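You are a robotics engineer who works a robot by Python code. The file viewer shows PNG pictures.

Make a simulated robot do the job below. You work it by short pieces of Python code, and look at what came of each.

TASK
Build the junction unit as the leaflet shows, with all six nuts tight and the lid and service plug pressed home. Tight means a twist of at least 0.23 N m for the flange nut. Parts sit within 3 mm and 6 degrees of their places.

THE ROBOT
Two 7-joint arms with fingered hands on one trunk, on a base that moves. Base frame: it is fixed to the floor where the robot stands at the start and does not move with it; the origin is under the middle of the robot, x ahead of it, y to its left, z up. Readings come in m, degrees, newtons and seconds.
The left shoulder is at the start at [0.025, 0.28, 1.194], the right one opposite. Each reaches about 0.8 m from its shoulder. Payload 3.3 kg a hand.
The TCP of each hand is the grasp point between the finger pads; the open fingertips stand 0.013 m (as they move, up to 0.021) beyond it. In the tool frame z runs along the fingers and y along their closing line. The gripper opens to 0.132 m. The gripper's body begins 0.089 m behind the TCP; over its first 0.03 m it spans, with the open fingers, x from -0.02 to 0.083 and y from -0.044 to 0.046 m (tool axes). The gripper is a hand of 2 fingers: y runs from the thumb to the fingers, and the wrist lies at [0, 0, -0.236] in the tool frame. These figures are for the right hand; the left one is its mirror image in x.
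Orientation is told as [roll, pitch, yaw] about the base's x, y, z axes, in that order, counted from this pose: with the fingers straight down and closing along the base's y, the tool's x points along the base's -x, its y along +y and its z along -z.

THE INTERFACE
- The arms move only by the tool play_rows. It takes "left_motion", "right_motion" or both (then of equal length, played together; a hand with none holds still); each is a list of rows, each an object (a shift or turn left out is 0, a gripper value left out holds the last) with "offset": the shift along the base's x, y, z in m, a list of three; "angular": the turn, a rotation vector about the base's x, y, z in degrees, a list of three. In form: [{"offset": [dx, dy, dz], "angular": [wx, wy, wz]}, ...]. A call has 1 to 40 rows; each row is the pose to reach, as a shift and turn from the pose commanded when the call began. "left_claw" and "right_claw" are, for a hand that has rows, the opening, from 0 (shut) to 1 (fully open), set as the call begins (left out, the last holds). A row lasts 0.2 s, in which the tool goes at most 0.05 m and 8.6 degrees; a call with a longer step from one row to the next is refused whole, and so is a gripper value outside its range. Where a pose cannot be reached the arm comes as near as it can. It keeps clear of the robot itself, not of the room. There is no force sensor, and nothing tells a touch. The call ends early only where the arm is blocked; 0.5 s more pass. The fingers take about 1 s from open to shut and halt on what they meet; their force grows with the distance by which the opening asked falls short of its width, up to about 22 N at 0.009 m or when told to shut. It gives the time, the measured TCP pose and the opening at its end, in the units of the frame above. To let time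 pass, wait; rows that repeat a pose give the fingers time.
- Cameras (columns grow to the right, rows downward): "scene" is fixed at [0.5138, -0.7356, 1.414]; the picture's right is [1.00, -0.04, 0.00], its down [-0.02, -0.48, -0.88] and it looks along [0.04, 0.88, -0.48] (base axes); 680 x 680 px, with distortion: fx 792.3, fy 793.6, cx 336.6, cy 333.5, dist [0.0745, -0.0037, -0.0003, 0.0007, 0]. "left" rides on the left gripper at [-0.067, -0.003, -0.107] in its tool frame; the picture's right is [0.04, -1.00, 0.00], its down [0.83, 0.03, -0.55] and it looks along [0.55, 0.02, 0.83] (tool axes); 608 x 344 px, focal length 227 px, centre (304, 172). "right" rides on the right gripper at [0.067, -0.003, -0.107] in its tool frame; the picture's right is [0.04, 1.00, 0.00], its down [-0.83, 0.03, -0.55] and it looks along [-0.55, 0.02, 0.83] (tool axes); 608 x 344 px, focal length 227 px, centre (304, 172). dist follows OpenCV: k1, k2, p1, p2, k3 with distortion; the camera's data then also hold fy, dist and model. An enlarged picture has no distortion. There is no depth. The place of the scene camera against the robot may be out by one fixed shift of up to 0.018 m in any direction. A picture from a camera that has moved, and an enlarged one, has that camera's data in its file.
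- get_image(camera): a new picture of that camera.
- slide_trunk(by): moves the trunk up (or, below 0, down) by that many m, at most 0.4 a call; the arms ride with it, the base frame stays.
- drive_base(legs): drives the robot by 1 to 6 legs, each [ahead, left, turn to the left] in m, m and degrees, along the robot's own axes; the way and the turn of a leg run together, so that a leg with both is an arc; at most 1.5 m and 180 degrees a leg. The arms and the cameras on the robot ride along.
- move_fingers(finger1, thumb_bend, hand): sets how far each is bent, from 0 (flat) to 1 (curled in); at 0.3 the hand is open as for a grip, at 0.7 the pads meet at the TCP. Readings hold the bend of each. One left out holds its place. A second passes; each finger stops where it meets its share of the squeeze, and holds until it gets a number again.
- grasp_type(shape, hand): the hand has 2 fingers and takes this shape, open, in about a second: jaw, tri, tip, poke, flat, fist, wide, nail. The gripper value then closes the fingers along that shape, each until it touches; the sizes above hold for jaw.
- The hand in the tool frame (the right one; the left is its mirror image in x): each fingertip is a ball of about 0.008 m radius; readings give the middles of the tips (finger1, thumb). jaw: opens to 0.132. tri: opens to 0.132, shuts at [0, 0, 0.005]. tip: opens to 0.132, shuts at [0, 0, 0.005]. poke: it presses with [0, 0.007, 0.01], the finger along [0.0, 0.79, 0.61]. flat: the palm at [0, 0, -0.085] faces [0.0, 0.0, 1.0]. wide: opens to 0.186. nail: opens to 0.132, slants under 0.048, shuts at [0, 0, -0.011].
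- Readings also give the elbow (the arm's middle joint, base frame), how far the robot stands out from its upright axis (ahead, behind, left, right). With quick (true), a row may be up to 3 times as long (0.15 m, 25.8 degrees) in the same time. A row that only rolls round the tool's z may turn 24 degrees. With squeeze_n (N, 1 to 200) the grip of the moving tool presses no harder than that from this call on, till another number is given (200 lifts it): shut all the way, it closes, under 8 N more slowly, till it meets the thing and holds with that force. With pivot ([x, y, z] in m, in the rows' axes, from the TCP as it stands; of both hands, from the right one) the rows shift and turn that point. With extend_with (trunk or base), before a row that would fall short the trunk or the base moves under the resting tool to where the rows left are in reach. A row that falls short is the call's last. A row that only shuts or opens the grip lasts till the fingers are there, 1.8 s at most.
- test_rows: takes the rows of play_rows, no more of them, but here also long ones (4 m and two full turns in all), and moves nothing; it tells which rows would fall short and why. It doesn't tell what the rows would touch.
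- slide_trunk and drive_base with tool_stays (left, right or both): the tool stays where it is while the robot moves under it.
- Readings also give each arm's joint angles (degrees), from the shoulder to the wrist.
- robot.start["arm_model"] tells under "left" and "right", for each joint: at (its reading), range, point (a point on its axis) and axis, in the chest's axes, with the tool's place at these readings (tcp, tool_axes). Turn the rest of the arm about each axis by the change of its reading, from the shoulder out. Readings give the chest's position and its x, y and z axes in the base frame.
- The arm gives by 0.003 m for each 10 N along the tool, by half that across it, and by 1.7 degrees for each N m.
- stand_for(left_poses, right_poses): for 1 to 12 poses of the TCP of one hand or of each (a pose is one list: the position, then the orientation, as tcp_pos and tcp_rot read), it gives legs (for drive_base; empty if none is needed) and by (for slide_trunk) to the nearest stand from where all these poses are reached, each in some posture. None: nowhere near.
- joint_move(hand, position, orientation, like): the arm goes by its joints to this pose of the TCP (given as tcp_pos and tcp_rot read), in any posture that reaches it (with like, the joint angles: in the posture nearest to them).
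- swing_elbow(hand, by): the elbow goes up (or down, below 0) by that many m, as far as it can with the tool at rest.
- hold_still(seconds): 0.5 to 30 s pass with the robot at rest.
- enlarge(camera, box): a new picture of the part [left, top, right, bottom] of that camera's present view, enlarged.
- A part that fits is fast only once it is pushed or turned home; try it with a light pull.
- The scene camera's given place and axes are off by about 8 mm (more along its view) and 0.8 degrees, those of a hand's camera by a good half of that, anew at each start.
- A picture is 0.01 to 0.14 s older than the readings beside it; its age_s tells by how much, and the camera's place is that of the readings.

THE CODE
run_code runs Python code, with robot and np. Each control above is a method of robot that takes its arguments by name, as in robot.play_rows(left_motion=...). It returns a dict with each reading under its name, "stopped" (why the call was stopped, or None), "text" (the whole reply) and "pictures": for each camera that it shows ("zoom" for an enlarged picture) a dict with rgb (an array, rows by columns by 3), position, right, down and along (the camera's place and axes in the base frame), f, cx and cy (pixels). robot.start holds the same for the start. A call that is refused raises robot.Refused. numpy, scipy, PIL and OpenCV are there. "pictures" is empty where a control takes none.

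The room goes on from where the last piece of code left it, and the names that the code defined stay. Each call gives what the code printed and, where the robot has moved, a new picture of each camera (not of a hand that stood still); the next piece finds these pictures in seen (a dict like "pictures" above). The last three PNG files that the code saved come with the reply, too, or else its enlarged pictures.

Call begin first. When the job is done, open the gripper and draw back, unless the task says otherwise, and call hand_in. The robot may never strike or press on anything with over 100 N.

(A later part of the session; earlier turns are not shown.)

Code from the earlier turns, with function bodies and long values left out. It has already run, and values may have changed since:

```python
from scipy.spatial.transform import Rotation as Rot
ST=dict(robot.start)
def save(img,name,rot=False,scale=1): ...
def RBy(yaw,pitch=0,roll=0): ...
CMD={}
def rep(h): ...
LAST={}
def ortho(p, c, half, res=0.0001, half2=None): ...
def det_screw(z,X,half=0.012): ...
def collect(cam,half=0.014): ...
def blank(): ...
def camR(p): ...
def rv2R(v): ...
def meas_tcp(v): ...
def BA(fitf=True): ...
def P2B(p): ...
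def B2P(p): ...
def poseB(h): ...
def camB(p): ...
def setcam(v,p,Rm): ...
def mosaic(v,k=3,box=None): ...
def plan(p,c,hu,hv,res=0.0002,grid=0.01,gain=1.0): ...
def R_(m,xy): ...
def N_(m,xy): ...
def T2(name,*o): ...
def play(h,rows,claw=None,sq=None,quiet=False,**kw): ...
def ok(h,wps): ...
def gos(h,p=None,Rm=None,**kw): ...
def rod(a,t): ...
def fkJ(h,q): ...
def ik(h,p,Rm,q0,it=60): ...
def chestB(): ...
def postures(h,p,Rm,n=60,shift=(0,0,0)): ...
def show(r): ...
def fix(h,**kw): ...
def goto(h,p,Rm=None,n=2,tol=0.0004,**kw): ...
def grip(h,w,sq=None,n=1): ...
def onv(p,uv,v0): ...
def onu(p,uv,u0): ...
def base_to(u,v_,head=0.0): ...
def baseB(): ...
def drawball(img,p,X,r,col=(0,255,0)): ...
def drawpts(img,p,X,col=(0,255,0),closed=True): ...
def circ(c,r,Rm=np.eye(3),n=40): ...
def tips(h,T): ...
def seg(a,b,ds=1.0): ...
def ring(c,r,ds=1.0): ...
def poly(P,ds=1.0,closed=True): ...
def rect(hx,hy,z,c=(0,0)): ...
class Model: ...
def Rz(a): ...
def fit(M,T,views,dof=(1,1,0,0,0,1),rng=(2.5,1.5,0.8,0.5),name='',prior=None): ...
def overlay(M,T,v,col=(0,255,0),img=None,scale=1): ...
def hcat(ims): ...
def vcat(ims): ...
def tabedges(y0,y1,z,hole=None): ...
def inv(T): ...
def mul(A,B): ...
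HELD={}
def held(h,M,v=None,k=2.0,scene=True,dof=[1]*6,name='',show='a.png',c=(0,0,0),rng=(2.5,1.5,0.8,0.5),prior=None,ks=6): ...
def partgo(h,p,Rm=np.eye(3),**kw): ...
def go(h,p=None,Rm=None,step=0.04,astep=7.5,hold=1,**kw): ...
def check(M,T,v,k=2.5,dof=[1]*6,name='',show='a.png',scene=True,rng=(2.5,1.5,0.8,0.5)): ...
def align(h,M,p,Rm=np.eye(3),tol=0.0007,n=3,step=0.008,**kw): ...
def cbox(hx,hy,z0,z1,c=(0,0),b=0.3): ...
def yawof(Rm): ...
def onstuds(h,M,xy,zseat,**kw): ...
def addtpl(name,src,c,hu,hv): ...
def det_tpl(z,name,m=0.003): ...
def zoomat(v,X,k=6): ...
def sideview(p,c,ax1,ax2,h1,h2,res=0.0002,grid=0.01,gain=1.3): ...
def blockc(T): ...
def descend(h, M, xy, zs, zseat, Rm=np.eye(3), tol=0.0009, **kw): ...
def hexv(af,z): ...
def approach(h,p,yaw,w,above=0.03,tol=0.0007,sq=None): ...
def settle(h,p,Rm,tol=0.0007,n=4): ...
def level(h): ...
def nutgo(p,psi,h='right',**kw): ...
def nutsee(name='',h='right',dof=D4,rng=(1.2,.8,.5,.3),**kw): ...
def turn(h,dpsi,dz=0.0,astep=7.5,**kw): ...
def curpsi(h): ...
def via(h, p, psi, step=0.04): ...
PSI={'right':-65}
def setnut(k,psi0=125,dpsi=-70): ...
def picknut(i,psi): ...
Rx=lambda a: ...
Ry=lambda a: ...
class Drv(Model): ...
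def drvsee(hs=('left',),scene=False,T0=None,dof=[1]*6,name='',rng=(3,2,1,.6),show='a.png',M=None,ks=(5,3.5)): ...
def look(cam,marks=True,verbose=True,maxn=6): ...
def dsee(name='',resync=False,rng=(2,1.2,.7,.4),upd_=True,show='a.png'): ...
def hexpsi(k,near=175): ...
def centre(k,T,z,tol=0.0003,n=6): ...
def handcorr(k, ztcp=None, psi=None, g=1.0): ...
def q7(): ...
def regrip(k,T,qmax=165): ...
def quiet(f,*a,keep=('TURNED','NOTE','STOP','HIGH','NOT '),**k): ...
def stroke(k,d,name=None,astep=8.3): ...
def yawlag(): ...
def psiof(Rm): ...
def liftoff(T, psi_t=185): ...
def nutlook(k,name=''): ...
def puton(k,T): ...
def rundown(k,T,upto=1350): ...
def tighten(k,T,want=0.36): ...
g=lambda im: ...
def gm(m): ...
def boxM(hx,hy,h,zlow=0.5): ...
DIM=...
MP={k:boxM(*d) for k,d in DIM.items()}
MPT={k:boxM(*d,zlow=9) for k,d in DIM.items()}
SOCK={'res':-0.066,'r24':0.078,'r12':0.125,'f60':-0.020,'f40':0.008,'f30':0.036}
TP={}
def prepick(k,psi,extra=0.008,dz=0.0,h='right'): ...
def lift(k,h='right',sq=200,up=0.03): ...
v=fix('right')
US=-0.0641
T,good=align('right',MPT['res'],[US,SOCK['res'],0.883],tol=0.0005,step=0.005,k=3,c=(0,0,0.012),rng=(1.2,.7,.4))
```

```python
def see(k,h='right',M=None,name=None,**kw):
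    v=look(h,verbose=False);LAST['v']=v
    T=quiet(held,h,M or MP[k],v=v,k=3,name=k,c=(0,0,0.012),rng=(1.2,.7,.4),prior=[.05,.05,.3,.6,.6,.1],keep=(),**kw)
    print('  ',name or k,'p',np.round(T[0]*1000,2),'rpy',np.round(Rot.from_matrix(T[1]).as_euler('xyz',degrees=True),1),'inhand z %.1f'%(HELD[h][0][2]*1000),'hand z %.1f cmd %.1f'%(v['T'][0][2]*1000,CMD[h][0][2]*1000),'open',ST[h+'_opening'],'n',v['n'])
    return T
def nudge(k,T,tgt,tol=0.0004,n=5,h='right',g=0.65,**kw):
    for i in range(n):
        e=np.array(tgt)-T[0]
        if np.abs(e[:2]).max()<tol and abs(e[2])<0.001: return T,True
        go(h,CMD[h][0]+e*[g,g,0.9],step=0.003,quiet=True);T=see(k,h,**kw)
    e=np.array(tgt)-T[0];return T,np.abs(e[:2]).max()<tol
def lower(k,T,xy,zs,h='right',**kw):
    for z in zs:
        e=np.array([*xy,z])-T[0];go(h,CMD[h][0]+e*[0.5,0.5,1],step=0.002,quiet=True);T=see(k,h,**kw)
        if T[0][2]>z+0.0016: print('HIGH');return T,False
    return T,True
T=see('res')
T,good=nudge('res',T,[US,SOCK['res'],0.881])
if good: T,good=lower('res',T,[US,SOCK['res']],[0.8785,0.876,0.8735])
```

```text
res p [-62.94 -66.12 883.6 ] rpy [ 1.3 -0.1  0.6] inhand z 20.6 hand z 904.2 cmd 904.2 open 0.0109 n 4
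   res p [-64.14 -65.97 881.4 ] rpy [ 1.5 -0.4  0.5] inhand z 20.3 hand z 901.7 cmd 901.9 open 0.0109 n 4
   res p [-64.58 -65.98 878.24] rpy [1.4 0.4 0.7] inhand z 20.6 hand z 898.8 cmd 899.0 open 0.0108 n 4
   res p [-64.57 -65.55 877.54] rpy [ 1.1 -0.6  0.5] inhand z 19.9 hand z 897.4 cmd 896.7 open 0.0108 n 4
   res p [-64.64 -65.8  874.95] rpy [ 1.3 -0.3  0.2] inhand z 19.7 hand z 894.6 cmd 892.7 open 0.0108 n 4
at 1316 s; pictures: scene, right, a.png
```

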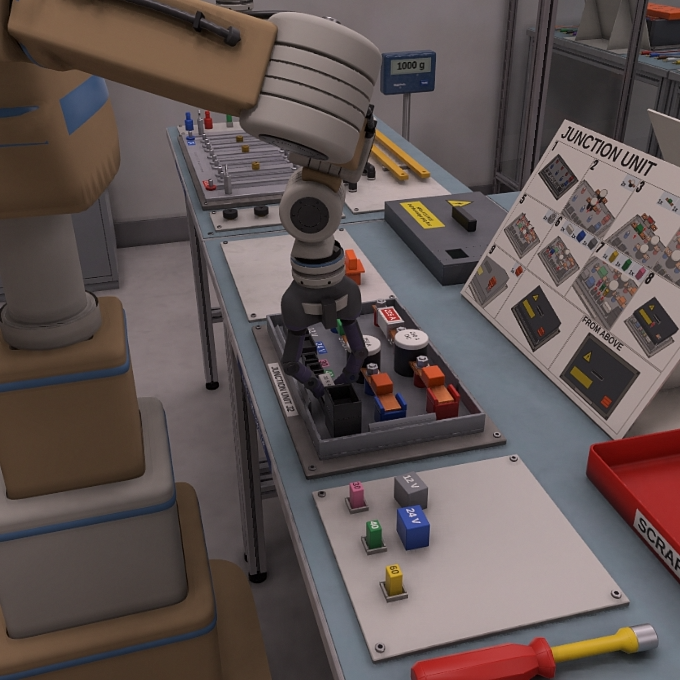

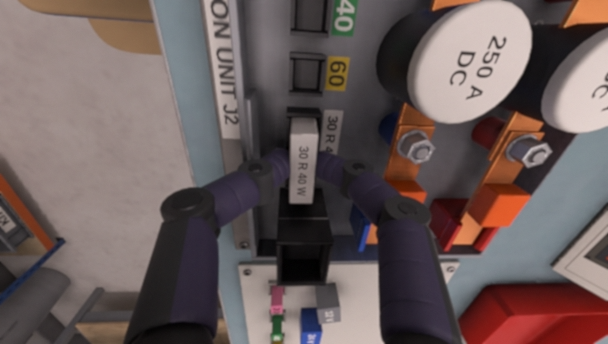

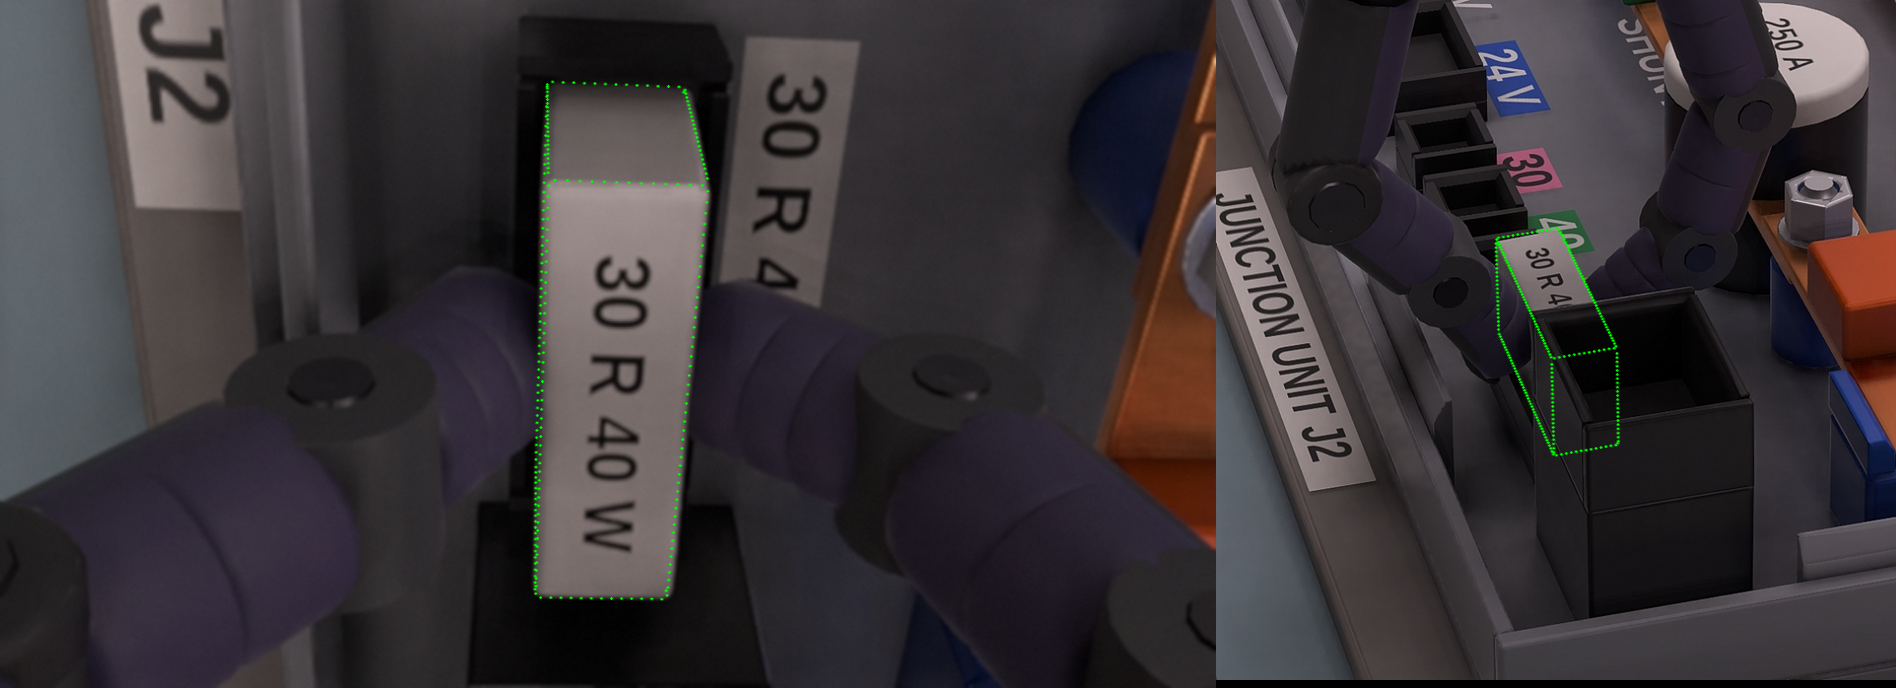

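```python
def letgo(k,T,w,h='right',up=0.03,back=0.0015):
    go(h,CMD[h][0]+[0,0,back],step=0.002,quiet=True)
    grip(h,w,n=2)
    go(h,CMD[h][0]+[0,0,0.008],step=0.004,quiet=True);go(h,CMD[h][0]+[0,0,up-0.008],step=0.012,quiet=True)
    return stands(k,T,h)
def stands(k,T,h='right',**kw):
    v=fix(h,verbose=False);X=T[0]+[0,0,0.018];vs=[zoomat(v,X,3.5),zoomat(look('scene'),X,6)]
    T=fit(MPT[k],T,vs,rng=(2.5,1.5,.8,.4),name=k,prior=[.02,.02,.02,.2,.2,.1]);print('  top',np.round((T[0]+T[1]@[0,0,DIM[k][2]/1000])*1000,2))
    save(hcat([overlay(MPT[k],T,vs[0],scale=2),overlay(MPT[k],T,vs[1])]),'a.png');return T
T=letgo('res',T,0.019)
```

```text
open 0.0178 [0.66, 0.65] [[0.0001, 0.0167, 0.0047], [0.0002, -0.0148, 0.0041]]
fit res [-64.75 -65.85 874.95] rpy [ 1.34 -0.34 -0.01] n [141, 90] med 0.12
  top [-64.89 -66.41 898.84]
at 1319 s; pictures: scene, right, a.png
```

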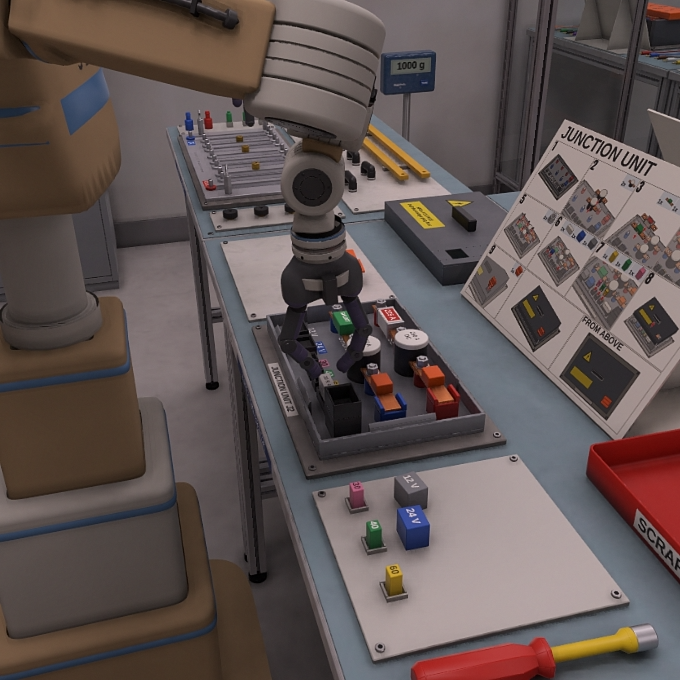

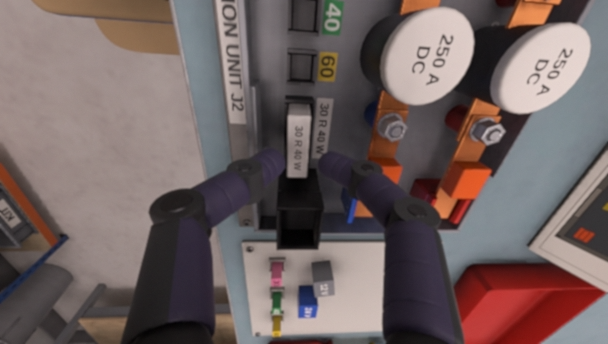

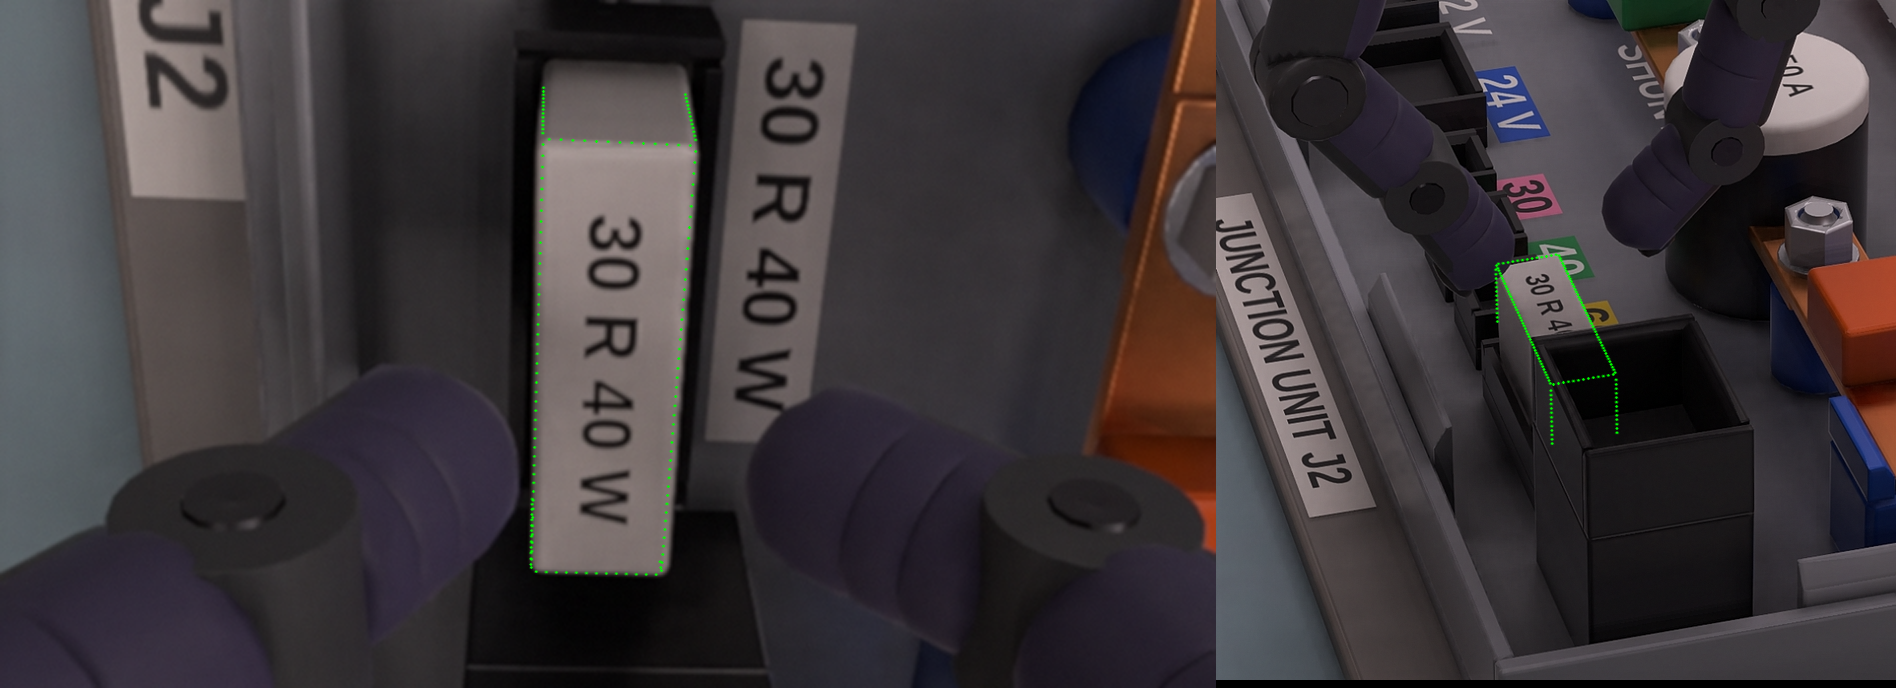

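```python
def press(k,T,psi,h='right',lagmax=0.0045,zfloor=0.871,step=0.002,off=(0,0),n=9):
    grip(h,0.0,sq=200,n=2)
    top=T[0]+T[1]@[0,0,DIM[k][2]/1000];xy=np.array([US,SOCK[k]])+off
    gos(h,[*xy,top[2]+0.02],RBy(psi),step=0.01,quiet=True);v=fix(h,verbose=False)
    v=quiet(settle,h,np.array([*xy,top[2]+0.015]),RBy(psi),0.0006,3,keep=())
    for i in range(n):
        go(h,CMD[h][0]+[0,0,-step],step=0.002,quiet=True);v=look(h,verbose=False);p=v['T'][0]
        X=T[0]+[0,0,0.018];vs=[zoomat(v,X,3.5),zoomat(look('scene'),X,6)]
        T=quiet(fit,MPT[k],T,vs,rng=(2,1.2,.7,.4),prior=[.3,.3,.02,.5,.5,.3],keep=())
        lag=p[2]-CMD[h][0][2]
        print('  press hand',np.round(p*1000,1),'lag %.1f'%(lag*1000),'part',np.round(T[0]*1000,2),'tip gap %.1f'%((p[2]-T[0][2])*1000-DIM[k][2]),'open',ST[h+'_opening'],ST[h+'_fingertips'])
        if lag>lagmax: break
    save(hcat([overlay(MPT[k],T,vs[0],scale=2),overlay(MPT[k],T,vs[1])]),'b.png')
    go(h,CMD[h][0]+[0,0,0.012],step=0.004,quiet=True);go(h,CMD[h][0]+[0,0,0.02],step=0.012,quiet=True)
    return stands(k,T,h)
T=press('res',T,-90)
```

```text
open 0.0 [0.71, 0.7] [[0.0003, 0.0074, 0.005], [0.0, -0.0044, 0.0046]]
  press hand [-64.4 -66.1 911.8] lag 0.2 part [-64.78 -65.75 874.95] tip gap 13.0 open 0.0 [[0.0006, 0.0058, 0.0049], [0.0, -0.0044, 0.0046]]
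  press hand [-64.2 -66.  911.4] lag 1.8 part [-64.75 -65.74 874.95] tip gap 12.5 open 0.0 [[0.0004, 0.0057, 0.0038], [0.0, -0.0044, 0.0046]]
  press hand [-63.3 -65.6 910.7] lag 3.1 part [-64.43 -65.09 874.95] tip gap 11.9 open 0.0 [[0.0009, 0.0065, 0.0053], [0.0, -0.0044, 0.0046]]
  press hand [-63.5 -65.2 908.3] lag 2.7 part [-64.52 -63.46 874.95] tip gap 9.5 open 0.0 [[-0.0003, 0.0054, 0.0045], [0.0, -0.0044, 0.0046]]
  press hand [-63.6 -65.1 907.4] lag 3.7 part [-64.53 -62.89 874.95] tip gap 8.5 open 0.0 [[-0.0003, 0.0054, 0.0045], [-0.0005, -0.003, 0.0046]]
  press hand [-63.7 -65.1 907.3] lag 5.6 part [-64.53 -62.91 874.95] tip gap 8.4 open 0.0 [[-0.0003, 0.0054, 0.0045], [-0.0005, -0.003, 0.0046]]
fit res [-64.13 -63.51 874.95] rpy [ 1.34 -0.34  0.61] n [105, 63] med 0.10
  top [-64.27 -64.07 898.84]
at 1327 s; pictures: scene, right, b.png, a.png
```

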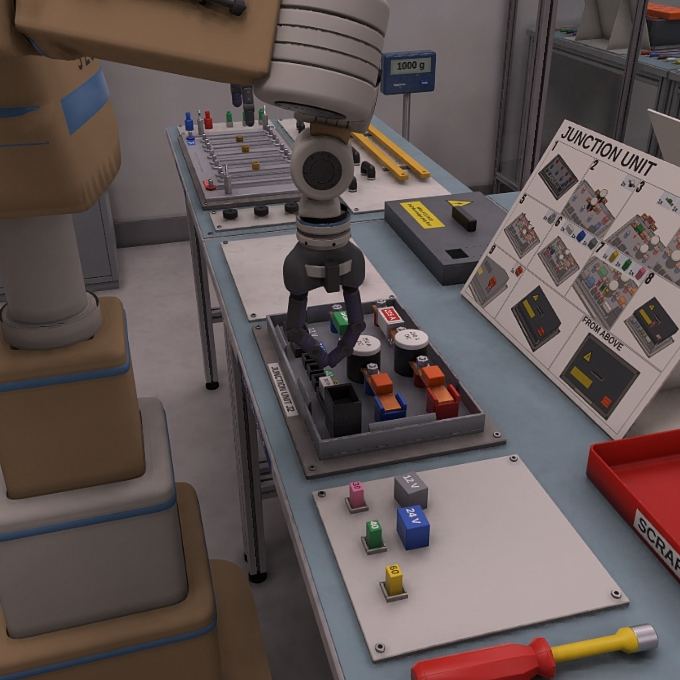

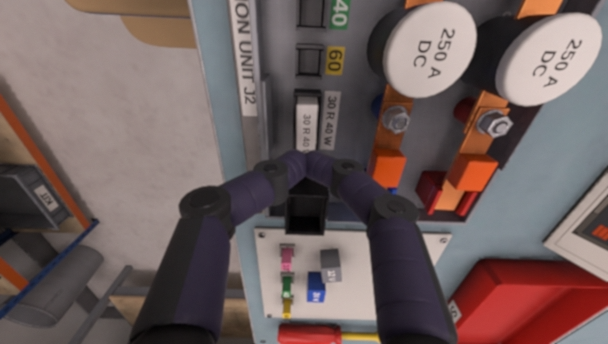

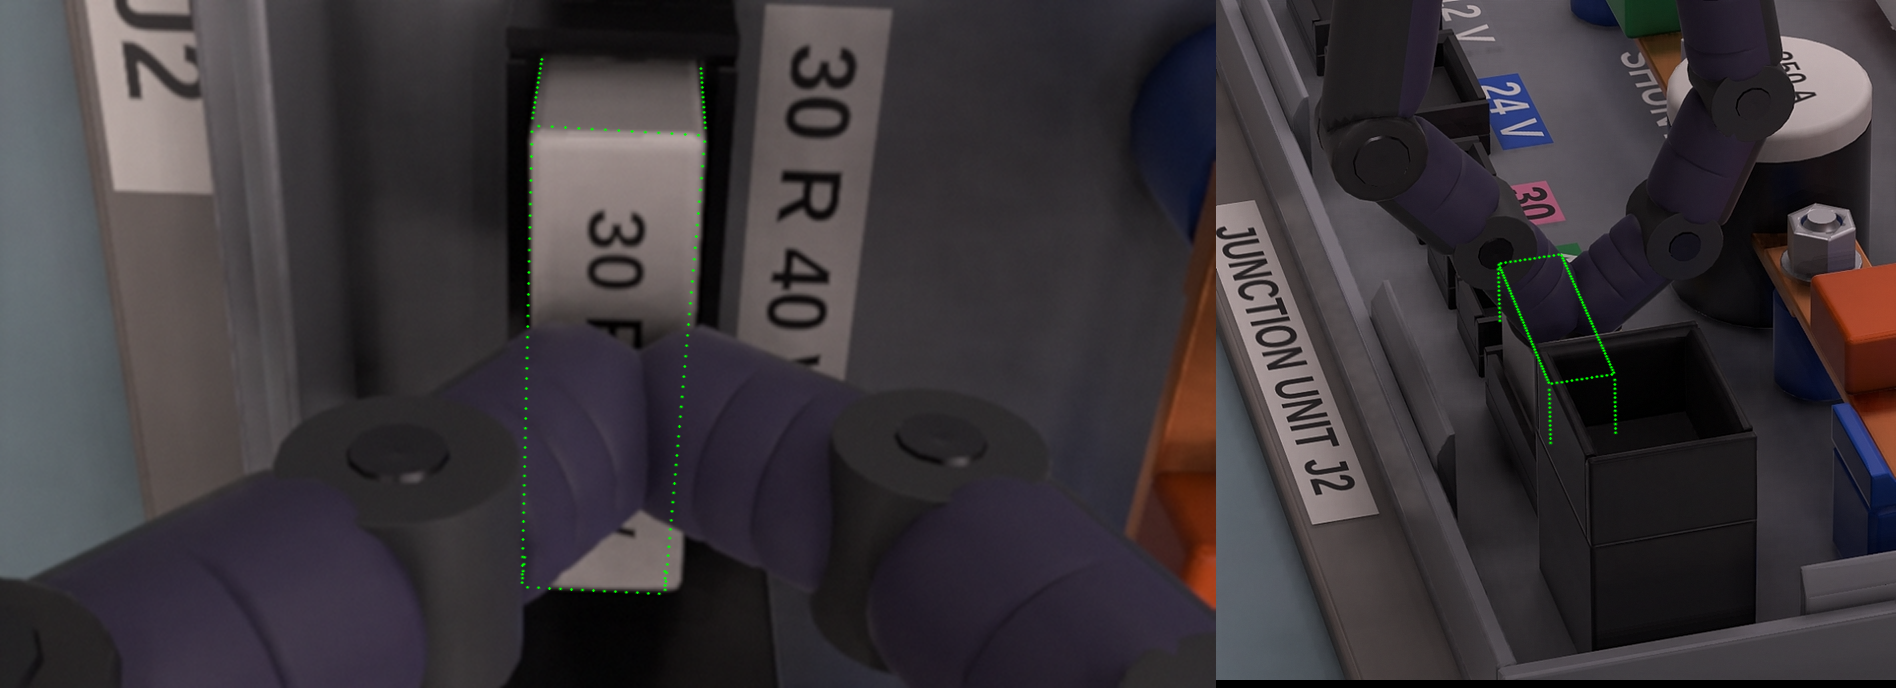

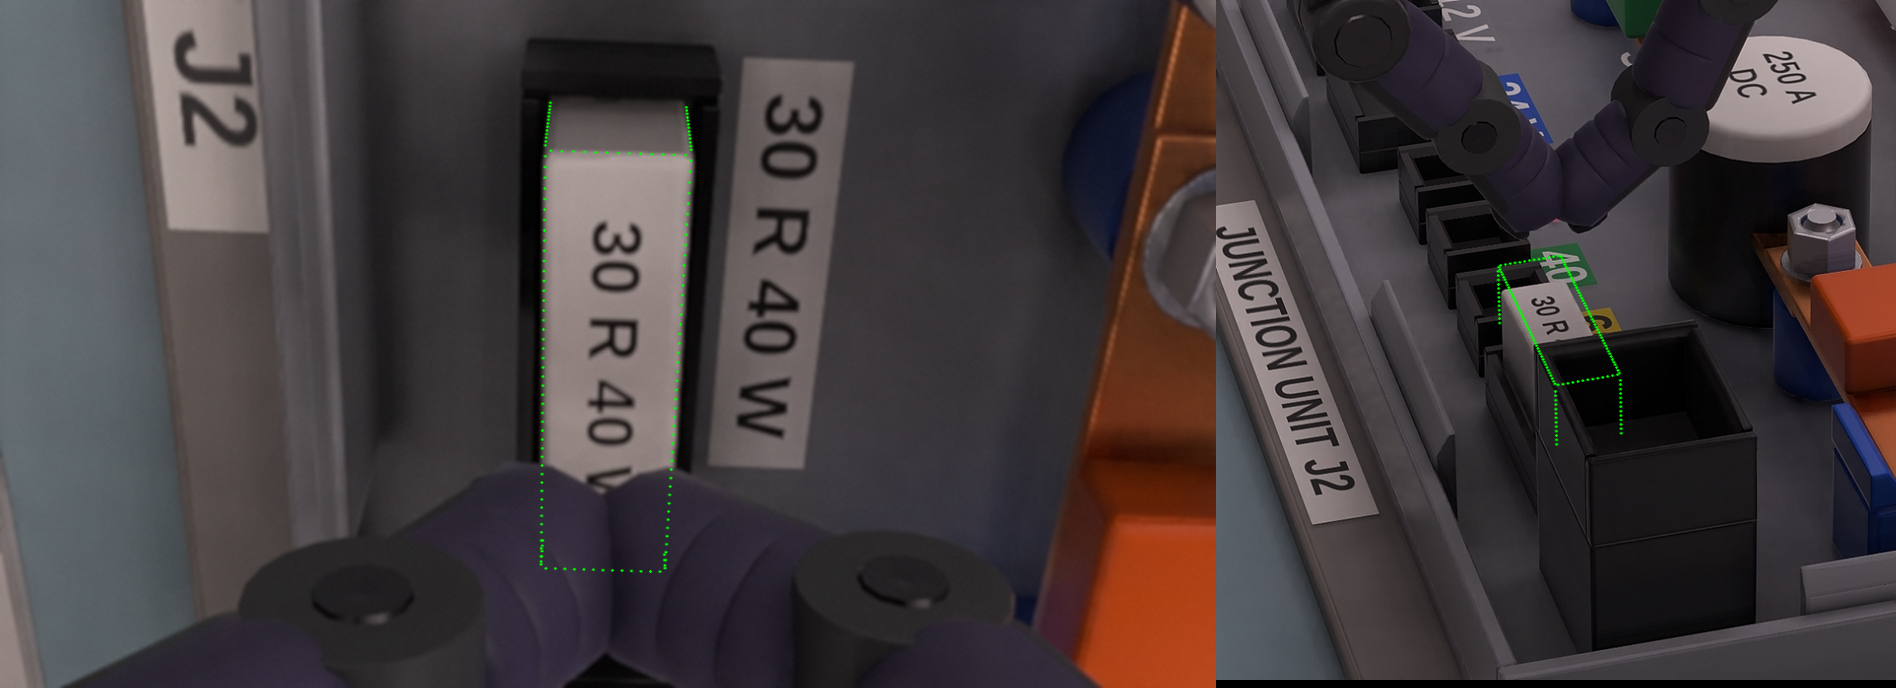

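```python
def stands(k,T,h='right',show='a.png'):
    v=fix(h,verbose=False);X=T[0]+[0,0,0.018];vs=[zoomat(v,X,3.5),zoomat(look('scene'),X,6)]
    T=fit(MPT[k],T,vs,dof=[1]*6,rng=(2.5,1.5,.8,.4),name=k,prior=[.02,.02,.02,.2,.2,.1]);print('  top',np.round((T[0]+T[1]@[0,0,DIM[k][2]/1000])*1000,2))
    save(hcat([overlay(MPT[k],T,vs[0],scale=2),overlay(MPT[k],T,vs[1])]),show);return T
def press(k,T,psi,h='right',lagmax=0.0052,step=0.002,off=(0,0),n=10,pitch=None):
    grip(h,0.0,sq=200,n=2);Rm=RBy(psi) if pitch is None else Ry(pitch)@RBy(psi)
    top=T[0]+T[1]@[0,0,DIM[k][2]/1000];xy=np.array([US,SOCK[k]])+off
    gos(h,[*xy,top[2]+0.02],Rm,step=0.01,quiet=True);v=fix(h,verbose=False)
    v=quiet(settle,h,np.array([*xy,top[2]+0.015]),Rm,0.0006,3,keep=())
    for i in range(n):
        go(h,CMD[h][0]+[0,0,-step],step=0.002,quiet=True);v=look(h,verbose=False);p=v['T'][0]
        lag=p[2]-CMD[h][0][2]
        print('  press hand',np.round(p*1000,1),'lag %.1f'%(lag*1000),'-> bottom about %.1f'%(p[2]*1000-12.4-DIM[k][2]))
        if lag>lagmax: break
    X=T[0]+[0,0,0.018];save(hcat([zoomat(v,X,3)['rgb'],zoomat(look('scene'),X,6)['rgb']]),'b.png')
    go(h,CMD[h][0]+[0,0,0.012],step=0.004,quiet=True);go(h,CMD[h][0]+[0,0,0.02],step=0.012,quiet=True);grip(h,0.04)
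    return stands(k,(np.array([US,SOCK[k],max(0.871,p[2]-0.0124-DIM[k][2]/1000)]),np.eye(3)),h)
grip('right',0.04)
T=stands('res',(np.array([US,-0.066,0.871]),np.eye(3)));PL={'res':T}
```

```text
open 0.0397 [0.58, 0.58] [[-0.0005, 0.0284, 0.0049], [0.0002, -0.0279, 0.0047]]
fit res [-63.49 -66.11 871.12] rpy [-1.41 -1.43  1.46] n [144, 97] med 0.12
  top [-64.1  -65.53 895.  ]
at 1328 s; pictures: scene, right, a.png
```

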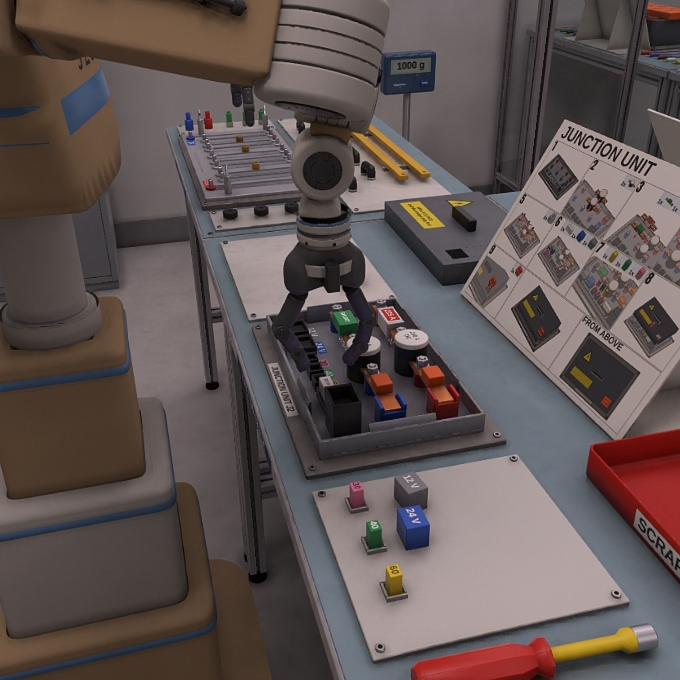

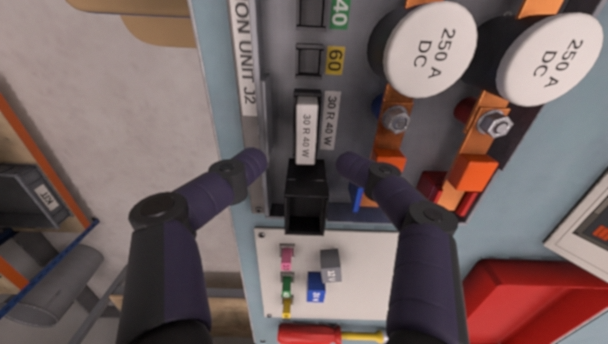

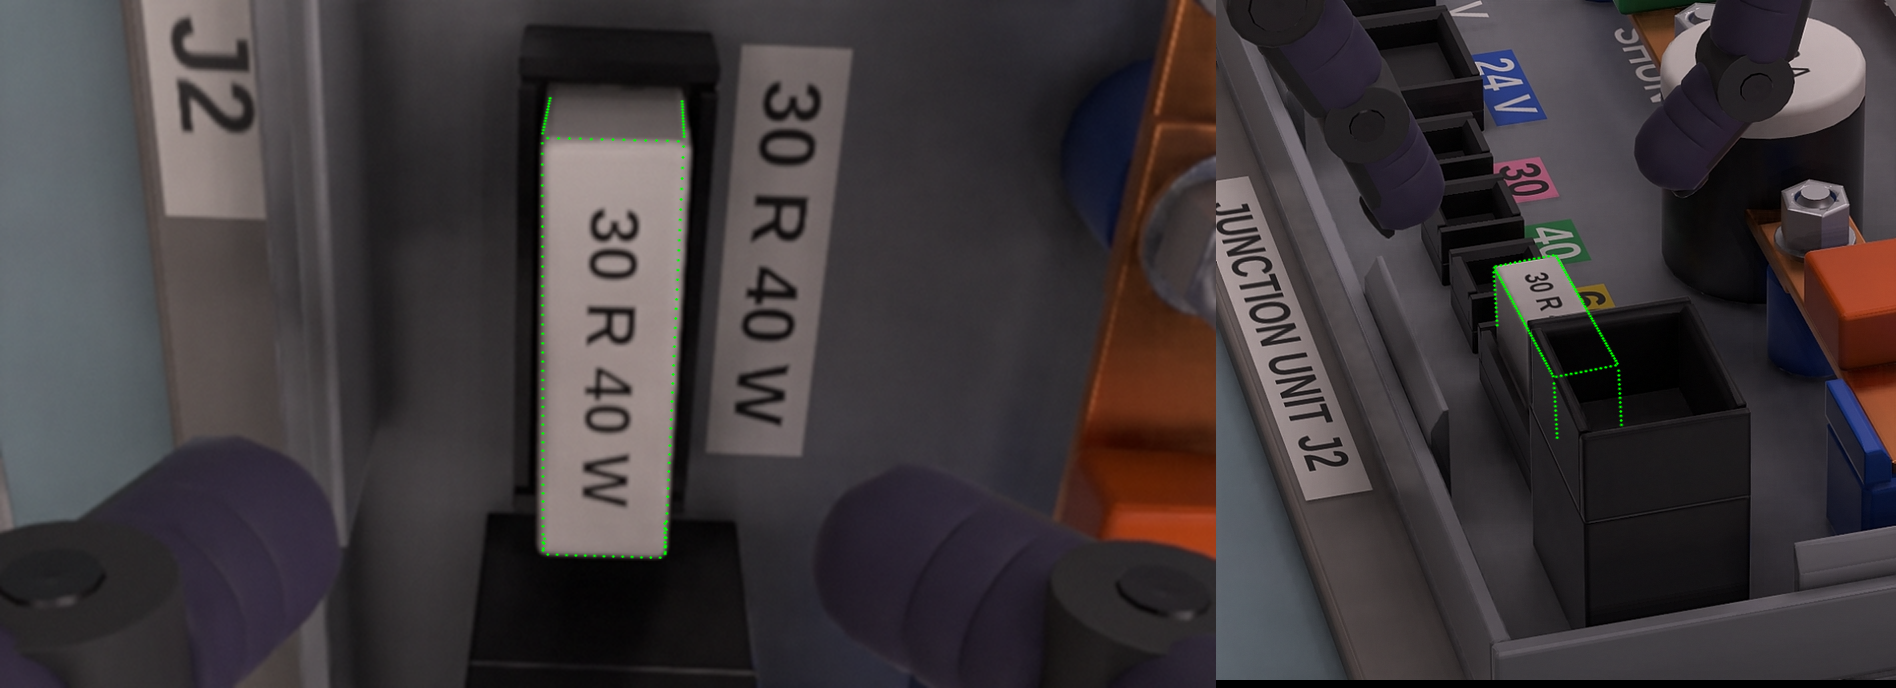

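```python
gos('right',[-0.064,-0.066,0.97],RBy(-90),quiet=True);PSI['right']=-90
via('right',[-0.03,-0.22,0.97],0)
T=prepick('r12',90,dz=-0.001)
```

```text
open 0.0287 [0.62, 0.61] [[0.0, 0.02, 0.0049], [0.0001, -0.0228, 0.0055]]
loc r R3,U1,U3,t30R,t60,t40 p [ -24.1 -251.7  889.3] rpy [ 0.02  0.11 99.87] vs read [0.  0.7 0.1] vs cmd [ 0.8  0.1 -0.3] res 1.0
loc r R3,U1,U3,t30R,t60,t40 p [ -25.3 -251.9  883.6] rpy [-0.01 -0.25 99.88] vs read [ 0.3 -0.2 -0.4] vs cmd [-0.4 -0.1  0. ] res 1.0
fit r12 [ -24.89 -251.97  857.12] rpy [ 0.    0.   10.05] n [178, 188] med 0.06
in hand [ 0.21 -0.34 26.45]
at 1340 s; pictures: scene, right, a.png
```

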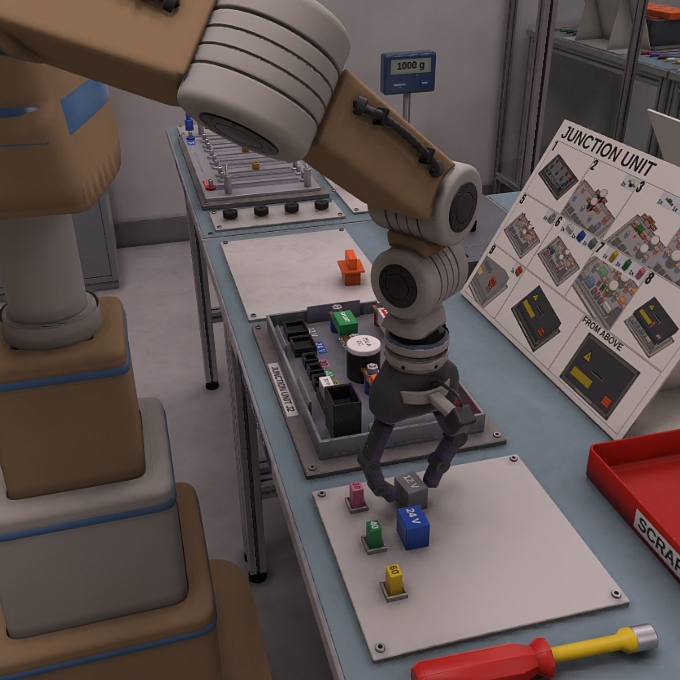

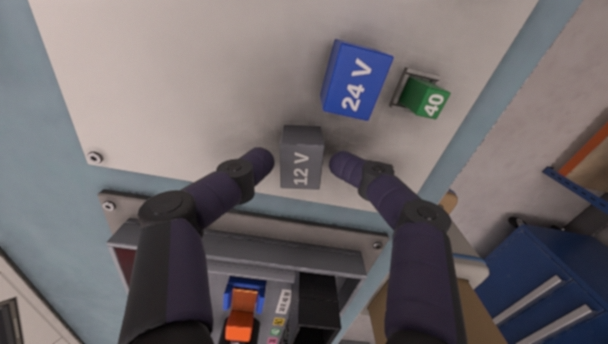

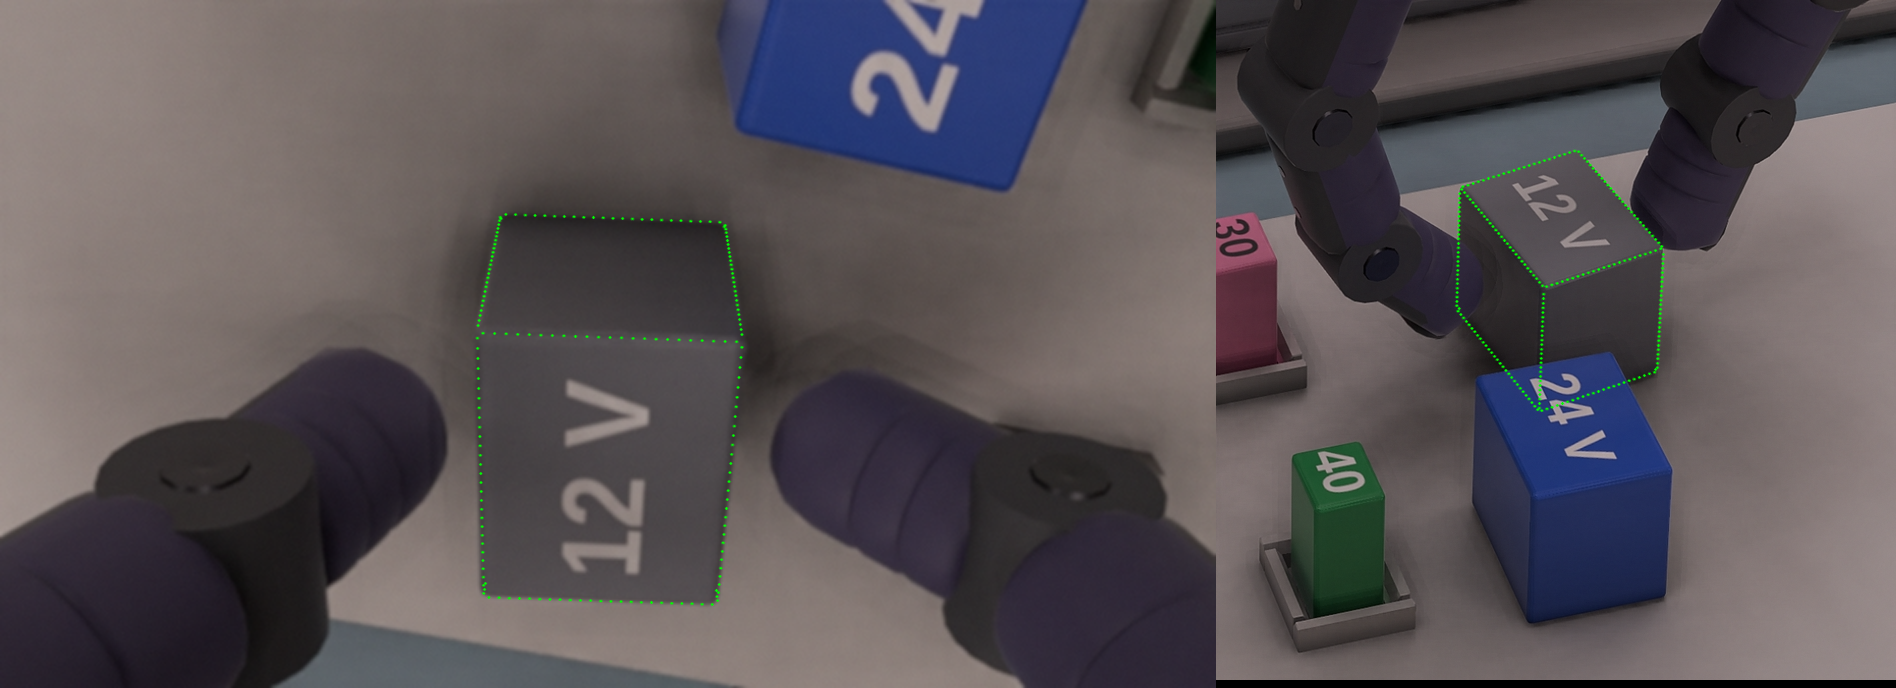

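```python
T=lift('r12',up=0.02,sq=12)
partgo('right',[0.025,-0.255,0.868],step=0.02);fix('right',verbose=False)
partgo('right',[0.025,-0.255,0.860],step=0.004);T=see('r12')
go('right',CMD['right'][0]+[0,0,0.8562-T[0][2]],step=0.002,quiet=True);T=see('r12')
T=letgo('r12',T,0.036,back=0.0)
v=fix('right');TP['r12']=check(MP['r12'],(T[0],Rz(yawof(T[1]))),v,k=3,dof=[1,1,1,0,0,1],name='aside',rng=(1.5,.8,.5,.3),show='b.png')
go('right',CMD['right'][0]+[0,0,0.03],quiet=True);PSI['right']=90
T=prepick('r24',0,extra=0.010,dz=-0.001)
```

```text
open 0.0205 [0.64, 0.64] [[0.0, 0.0174, 0.0056], [0.0005, -0.0168, 0.0037]]
loc r R3,U1,U3,t30R,t60,t40 p [ -24.6 -252.   904.1] rpy [-0.14 -0.36 99.84] vs read [-0.   0.1 -0.7] vs cmd [ 0.6 -0.   0.6] res 0.9
fit r12 [ -24.92 -252.17  878.47] rpy [ 0.06 -0.51  9.85] n [178, 207] med 0.05
  slip mm [ 0.09  0.73 -0.77] deg [0.39 0.05 0.16] open 0.0204
   r12 p [  24.95 -256.34  859.56] rpy [-0.2 -0.2 -0.2] inhand z 26.1 hand z 885.7 cmd 885.7 open 0.0203 n 5
   r12 p [  24.94 -256.78  856.83] rpy [-0.  -0.2 -0.1] inhand z 26.2 hand z 883.1 cmd 882.3 open 0.0203 n 5
open 0.036 [0.59, 0.59] [[-0.0005, 0.0259, 0.0044], [-0.0001, -0.0272, 0.0046]]
fit r12 [  24.22 -256.77  857.07] rpy [0.03 1.88 0.23] n [130, 139] med 0.08
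  top [  25.12 -256.79  884.65]
loc r R2,t30R,t60,t40 p [  25.3 -257.1  912.6] rpy [ 0.07 -0.18 89.93] vs read [ 0.2  0.3 -0.5] vs cmd [-0. -0.  0.] res 0.4
fit aside [  24.83 -256.83  856.9 ] rpy [0.   0.   0.09] n [177, 222] med 0.06
open 0.0391 [0.58, 0.58] [[0.0001, 0.0275, 0.0054], [0.0, -0.0279, 0.0057]]
loc r R2,U1,R3 p [ -39.1 -299.9  887.7] rpy [-0.08 -0.04 -0.8 ] vs read [ 0.5 -0.   0.7] vs cmd [ 1.2  1.  -1.7] res 0.5
loc r R2,U1,R3 p [ -40.1 -301.1  883.6] rpy [ 0.07 -0.02 -0.35] vs read [-0.1 -0.1  0.2] vs cmd [ 0.2 -0.2  0.2] res 0.4
fit r24 [ -40.6  -300.96  856.93] rpy [ 0.    0.   -1.25] n [190, 178] med 0.05
in hand [ 0.51  0.07 26.64]
at 1357 s; pictures: scene, right, b.png, a.png
```

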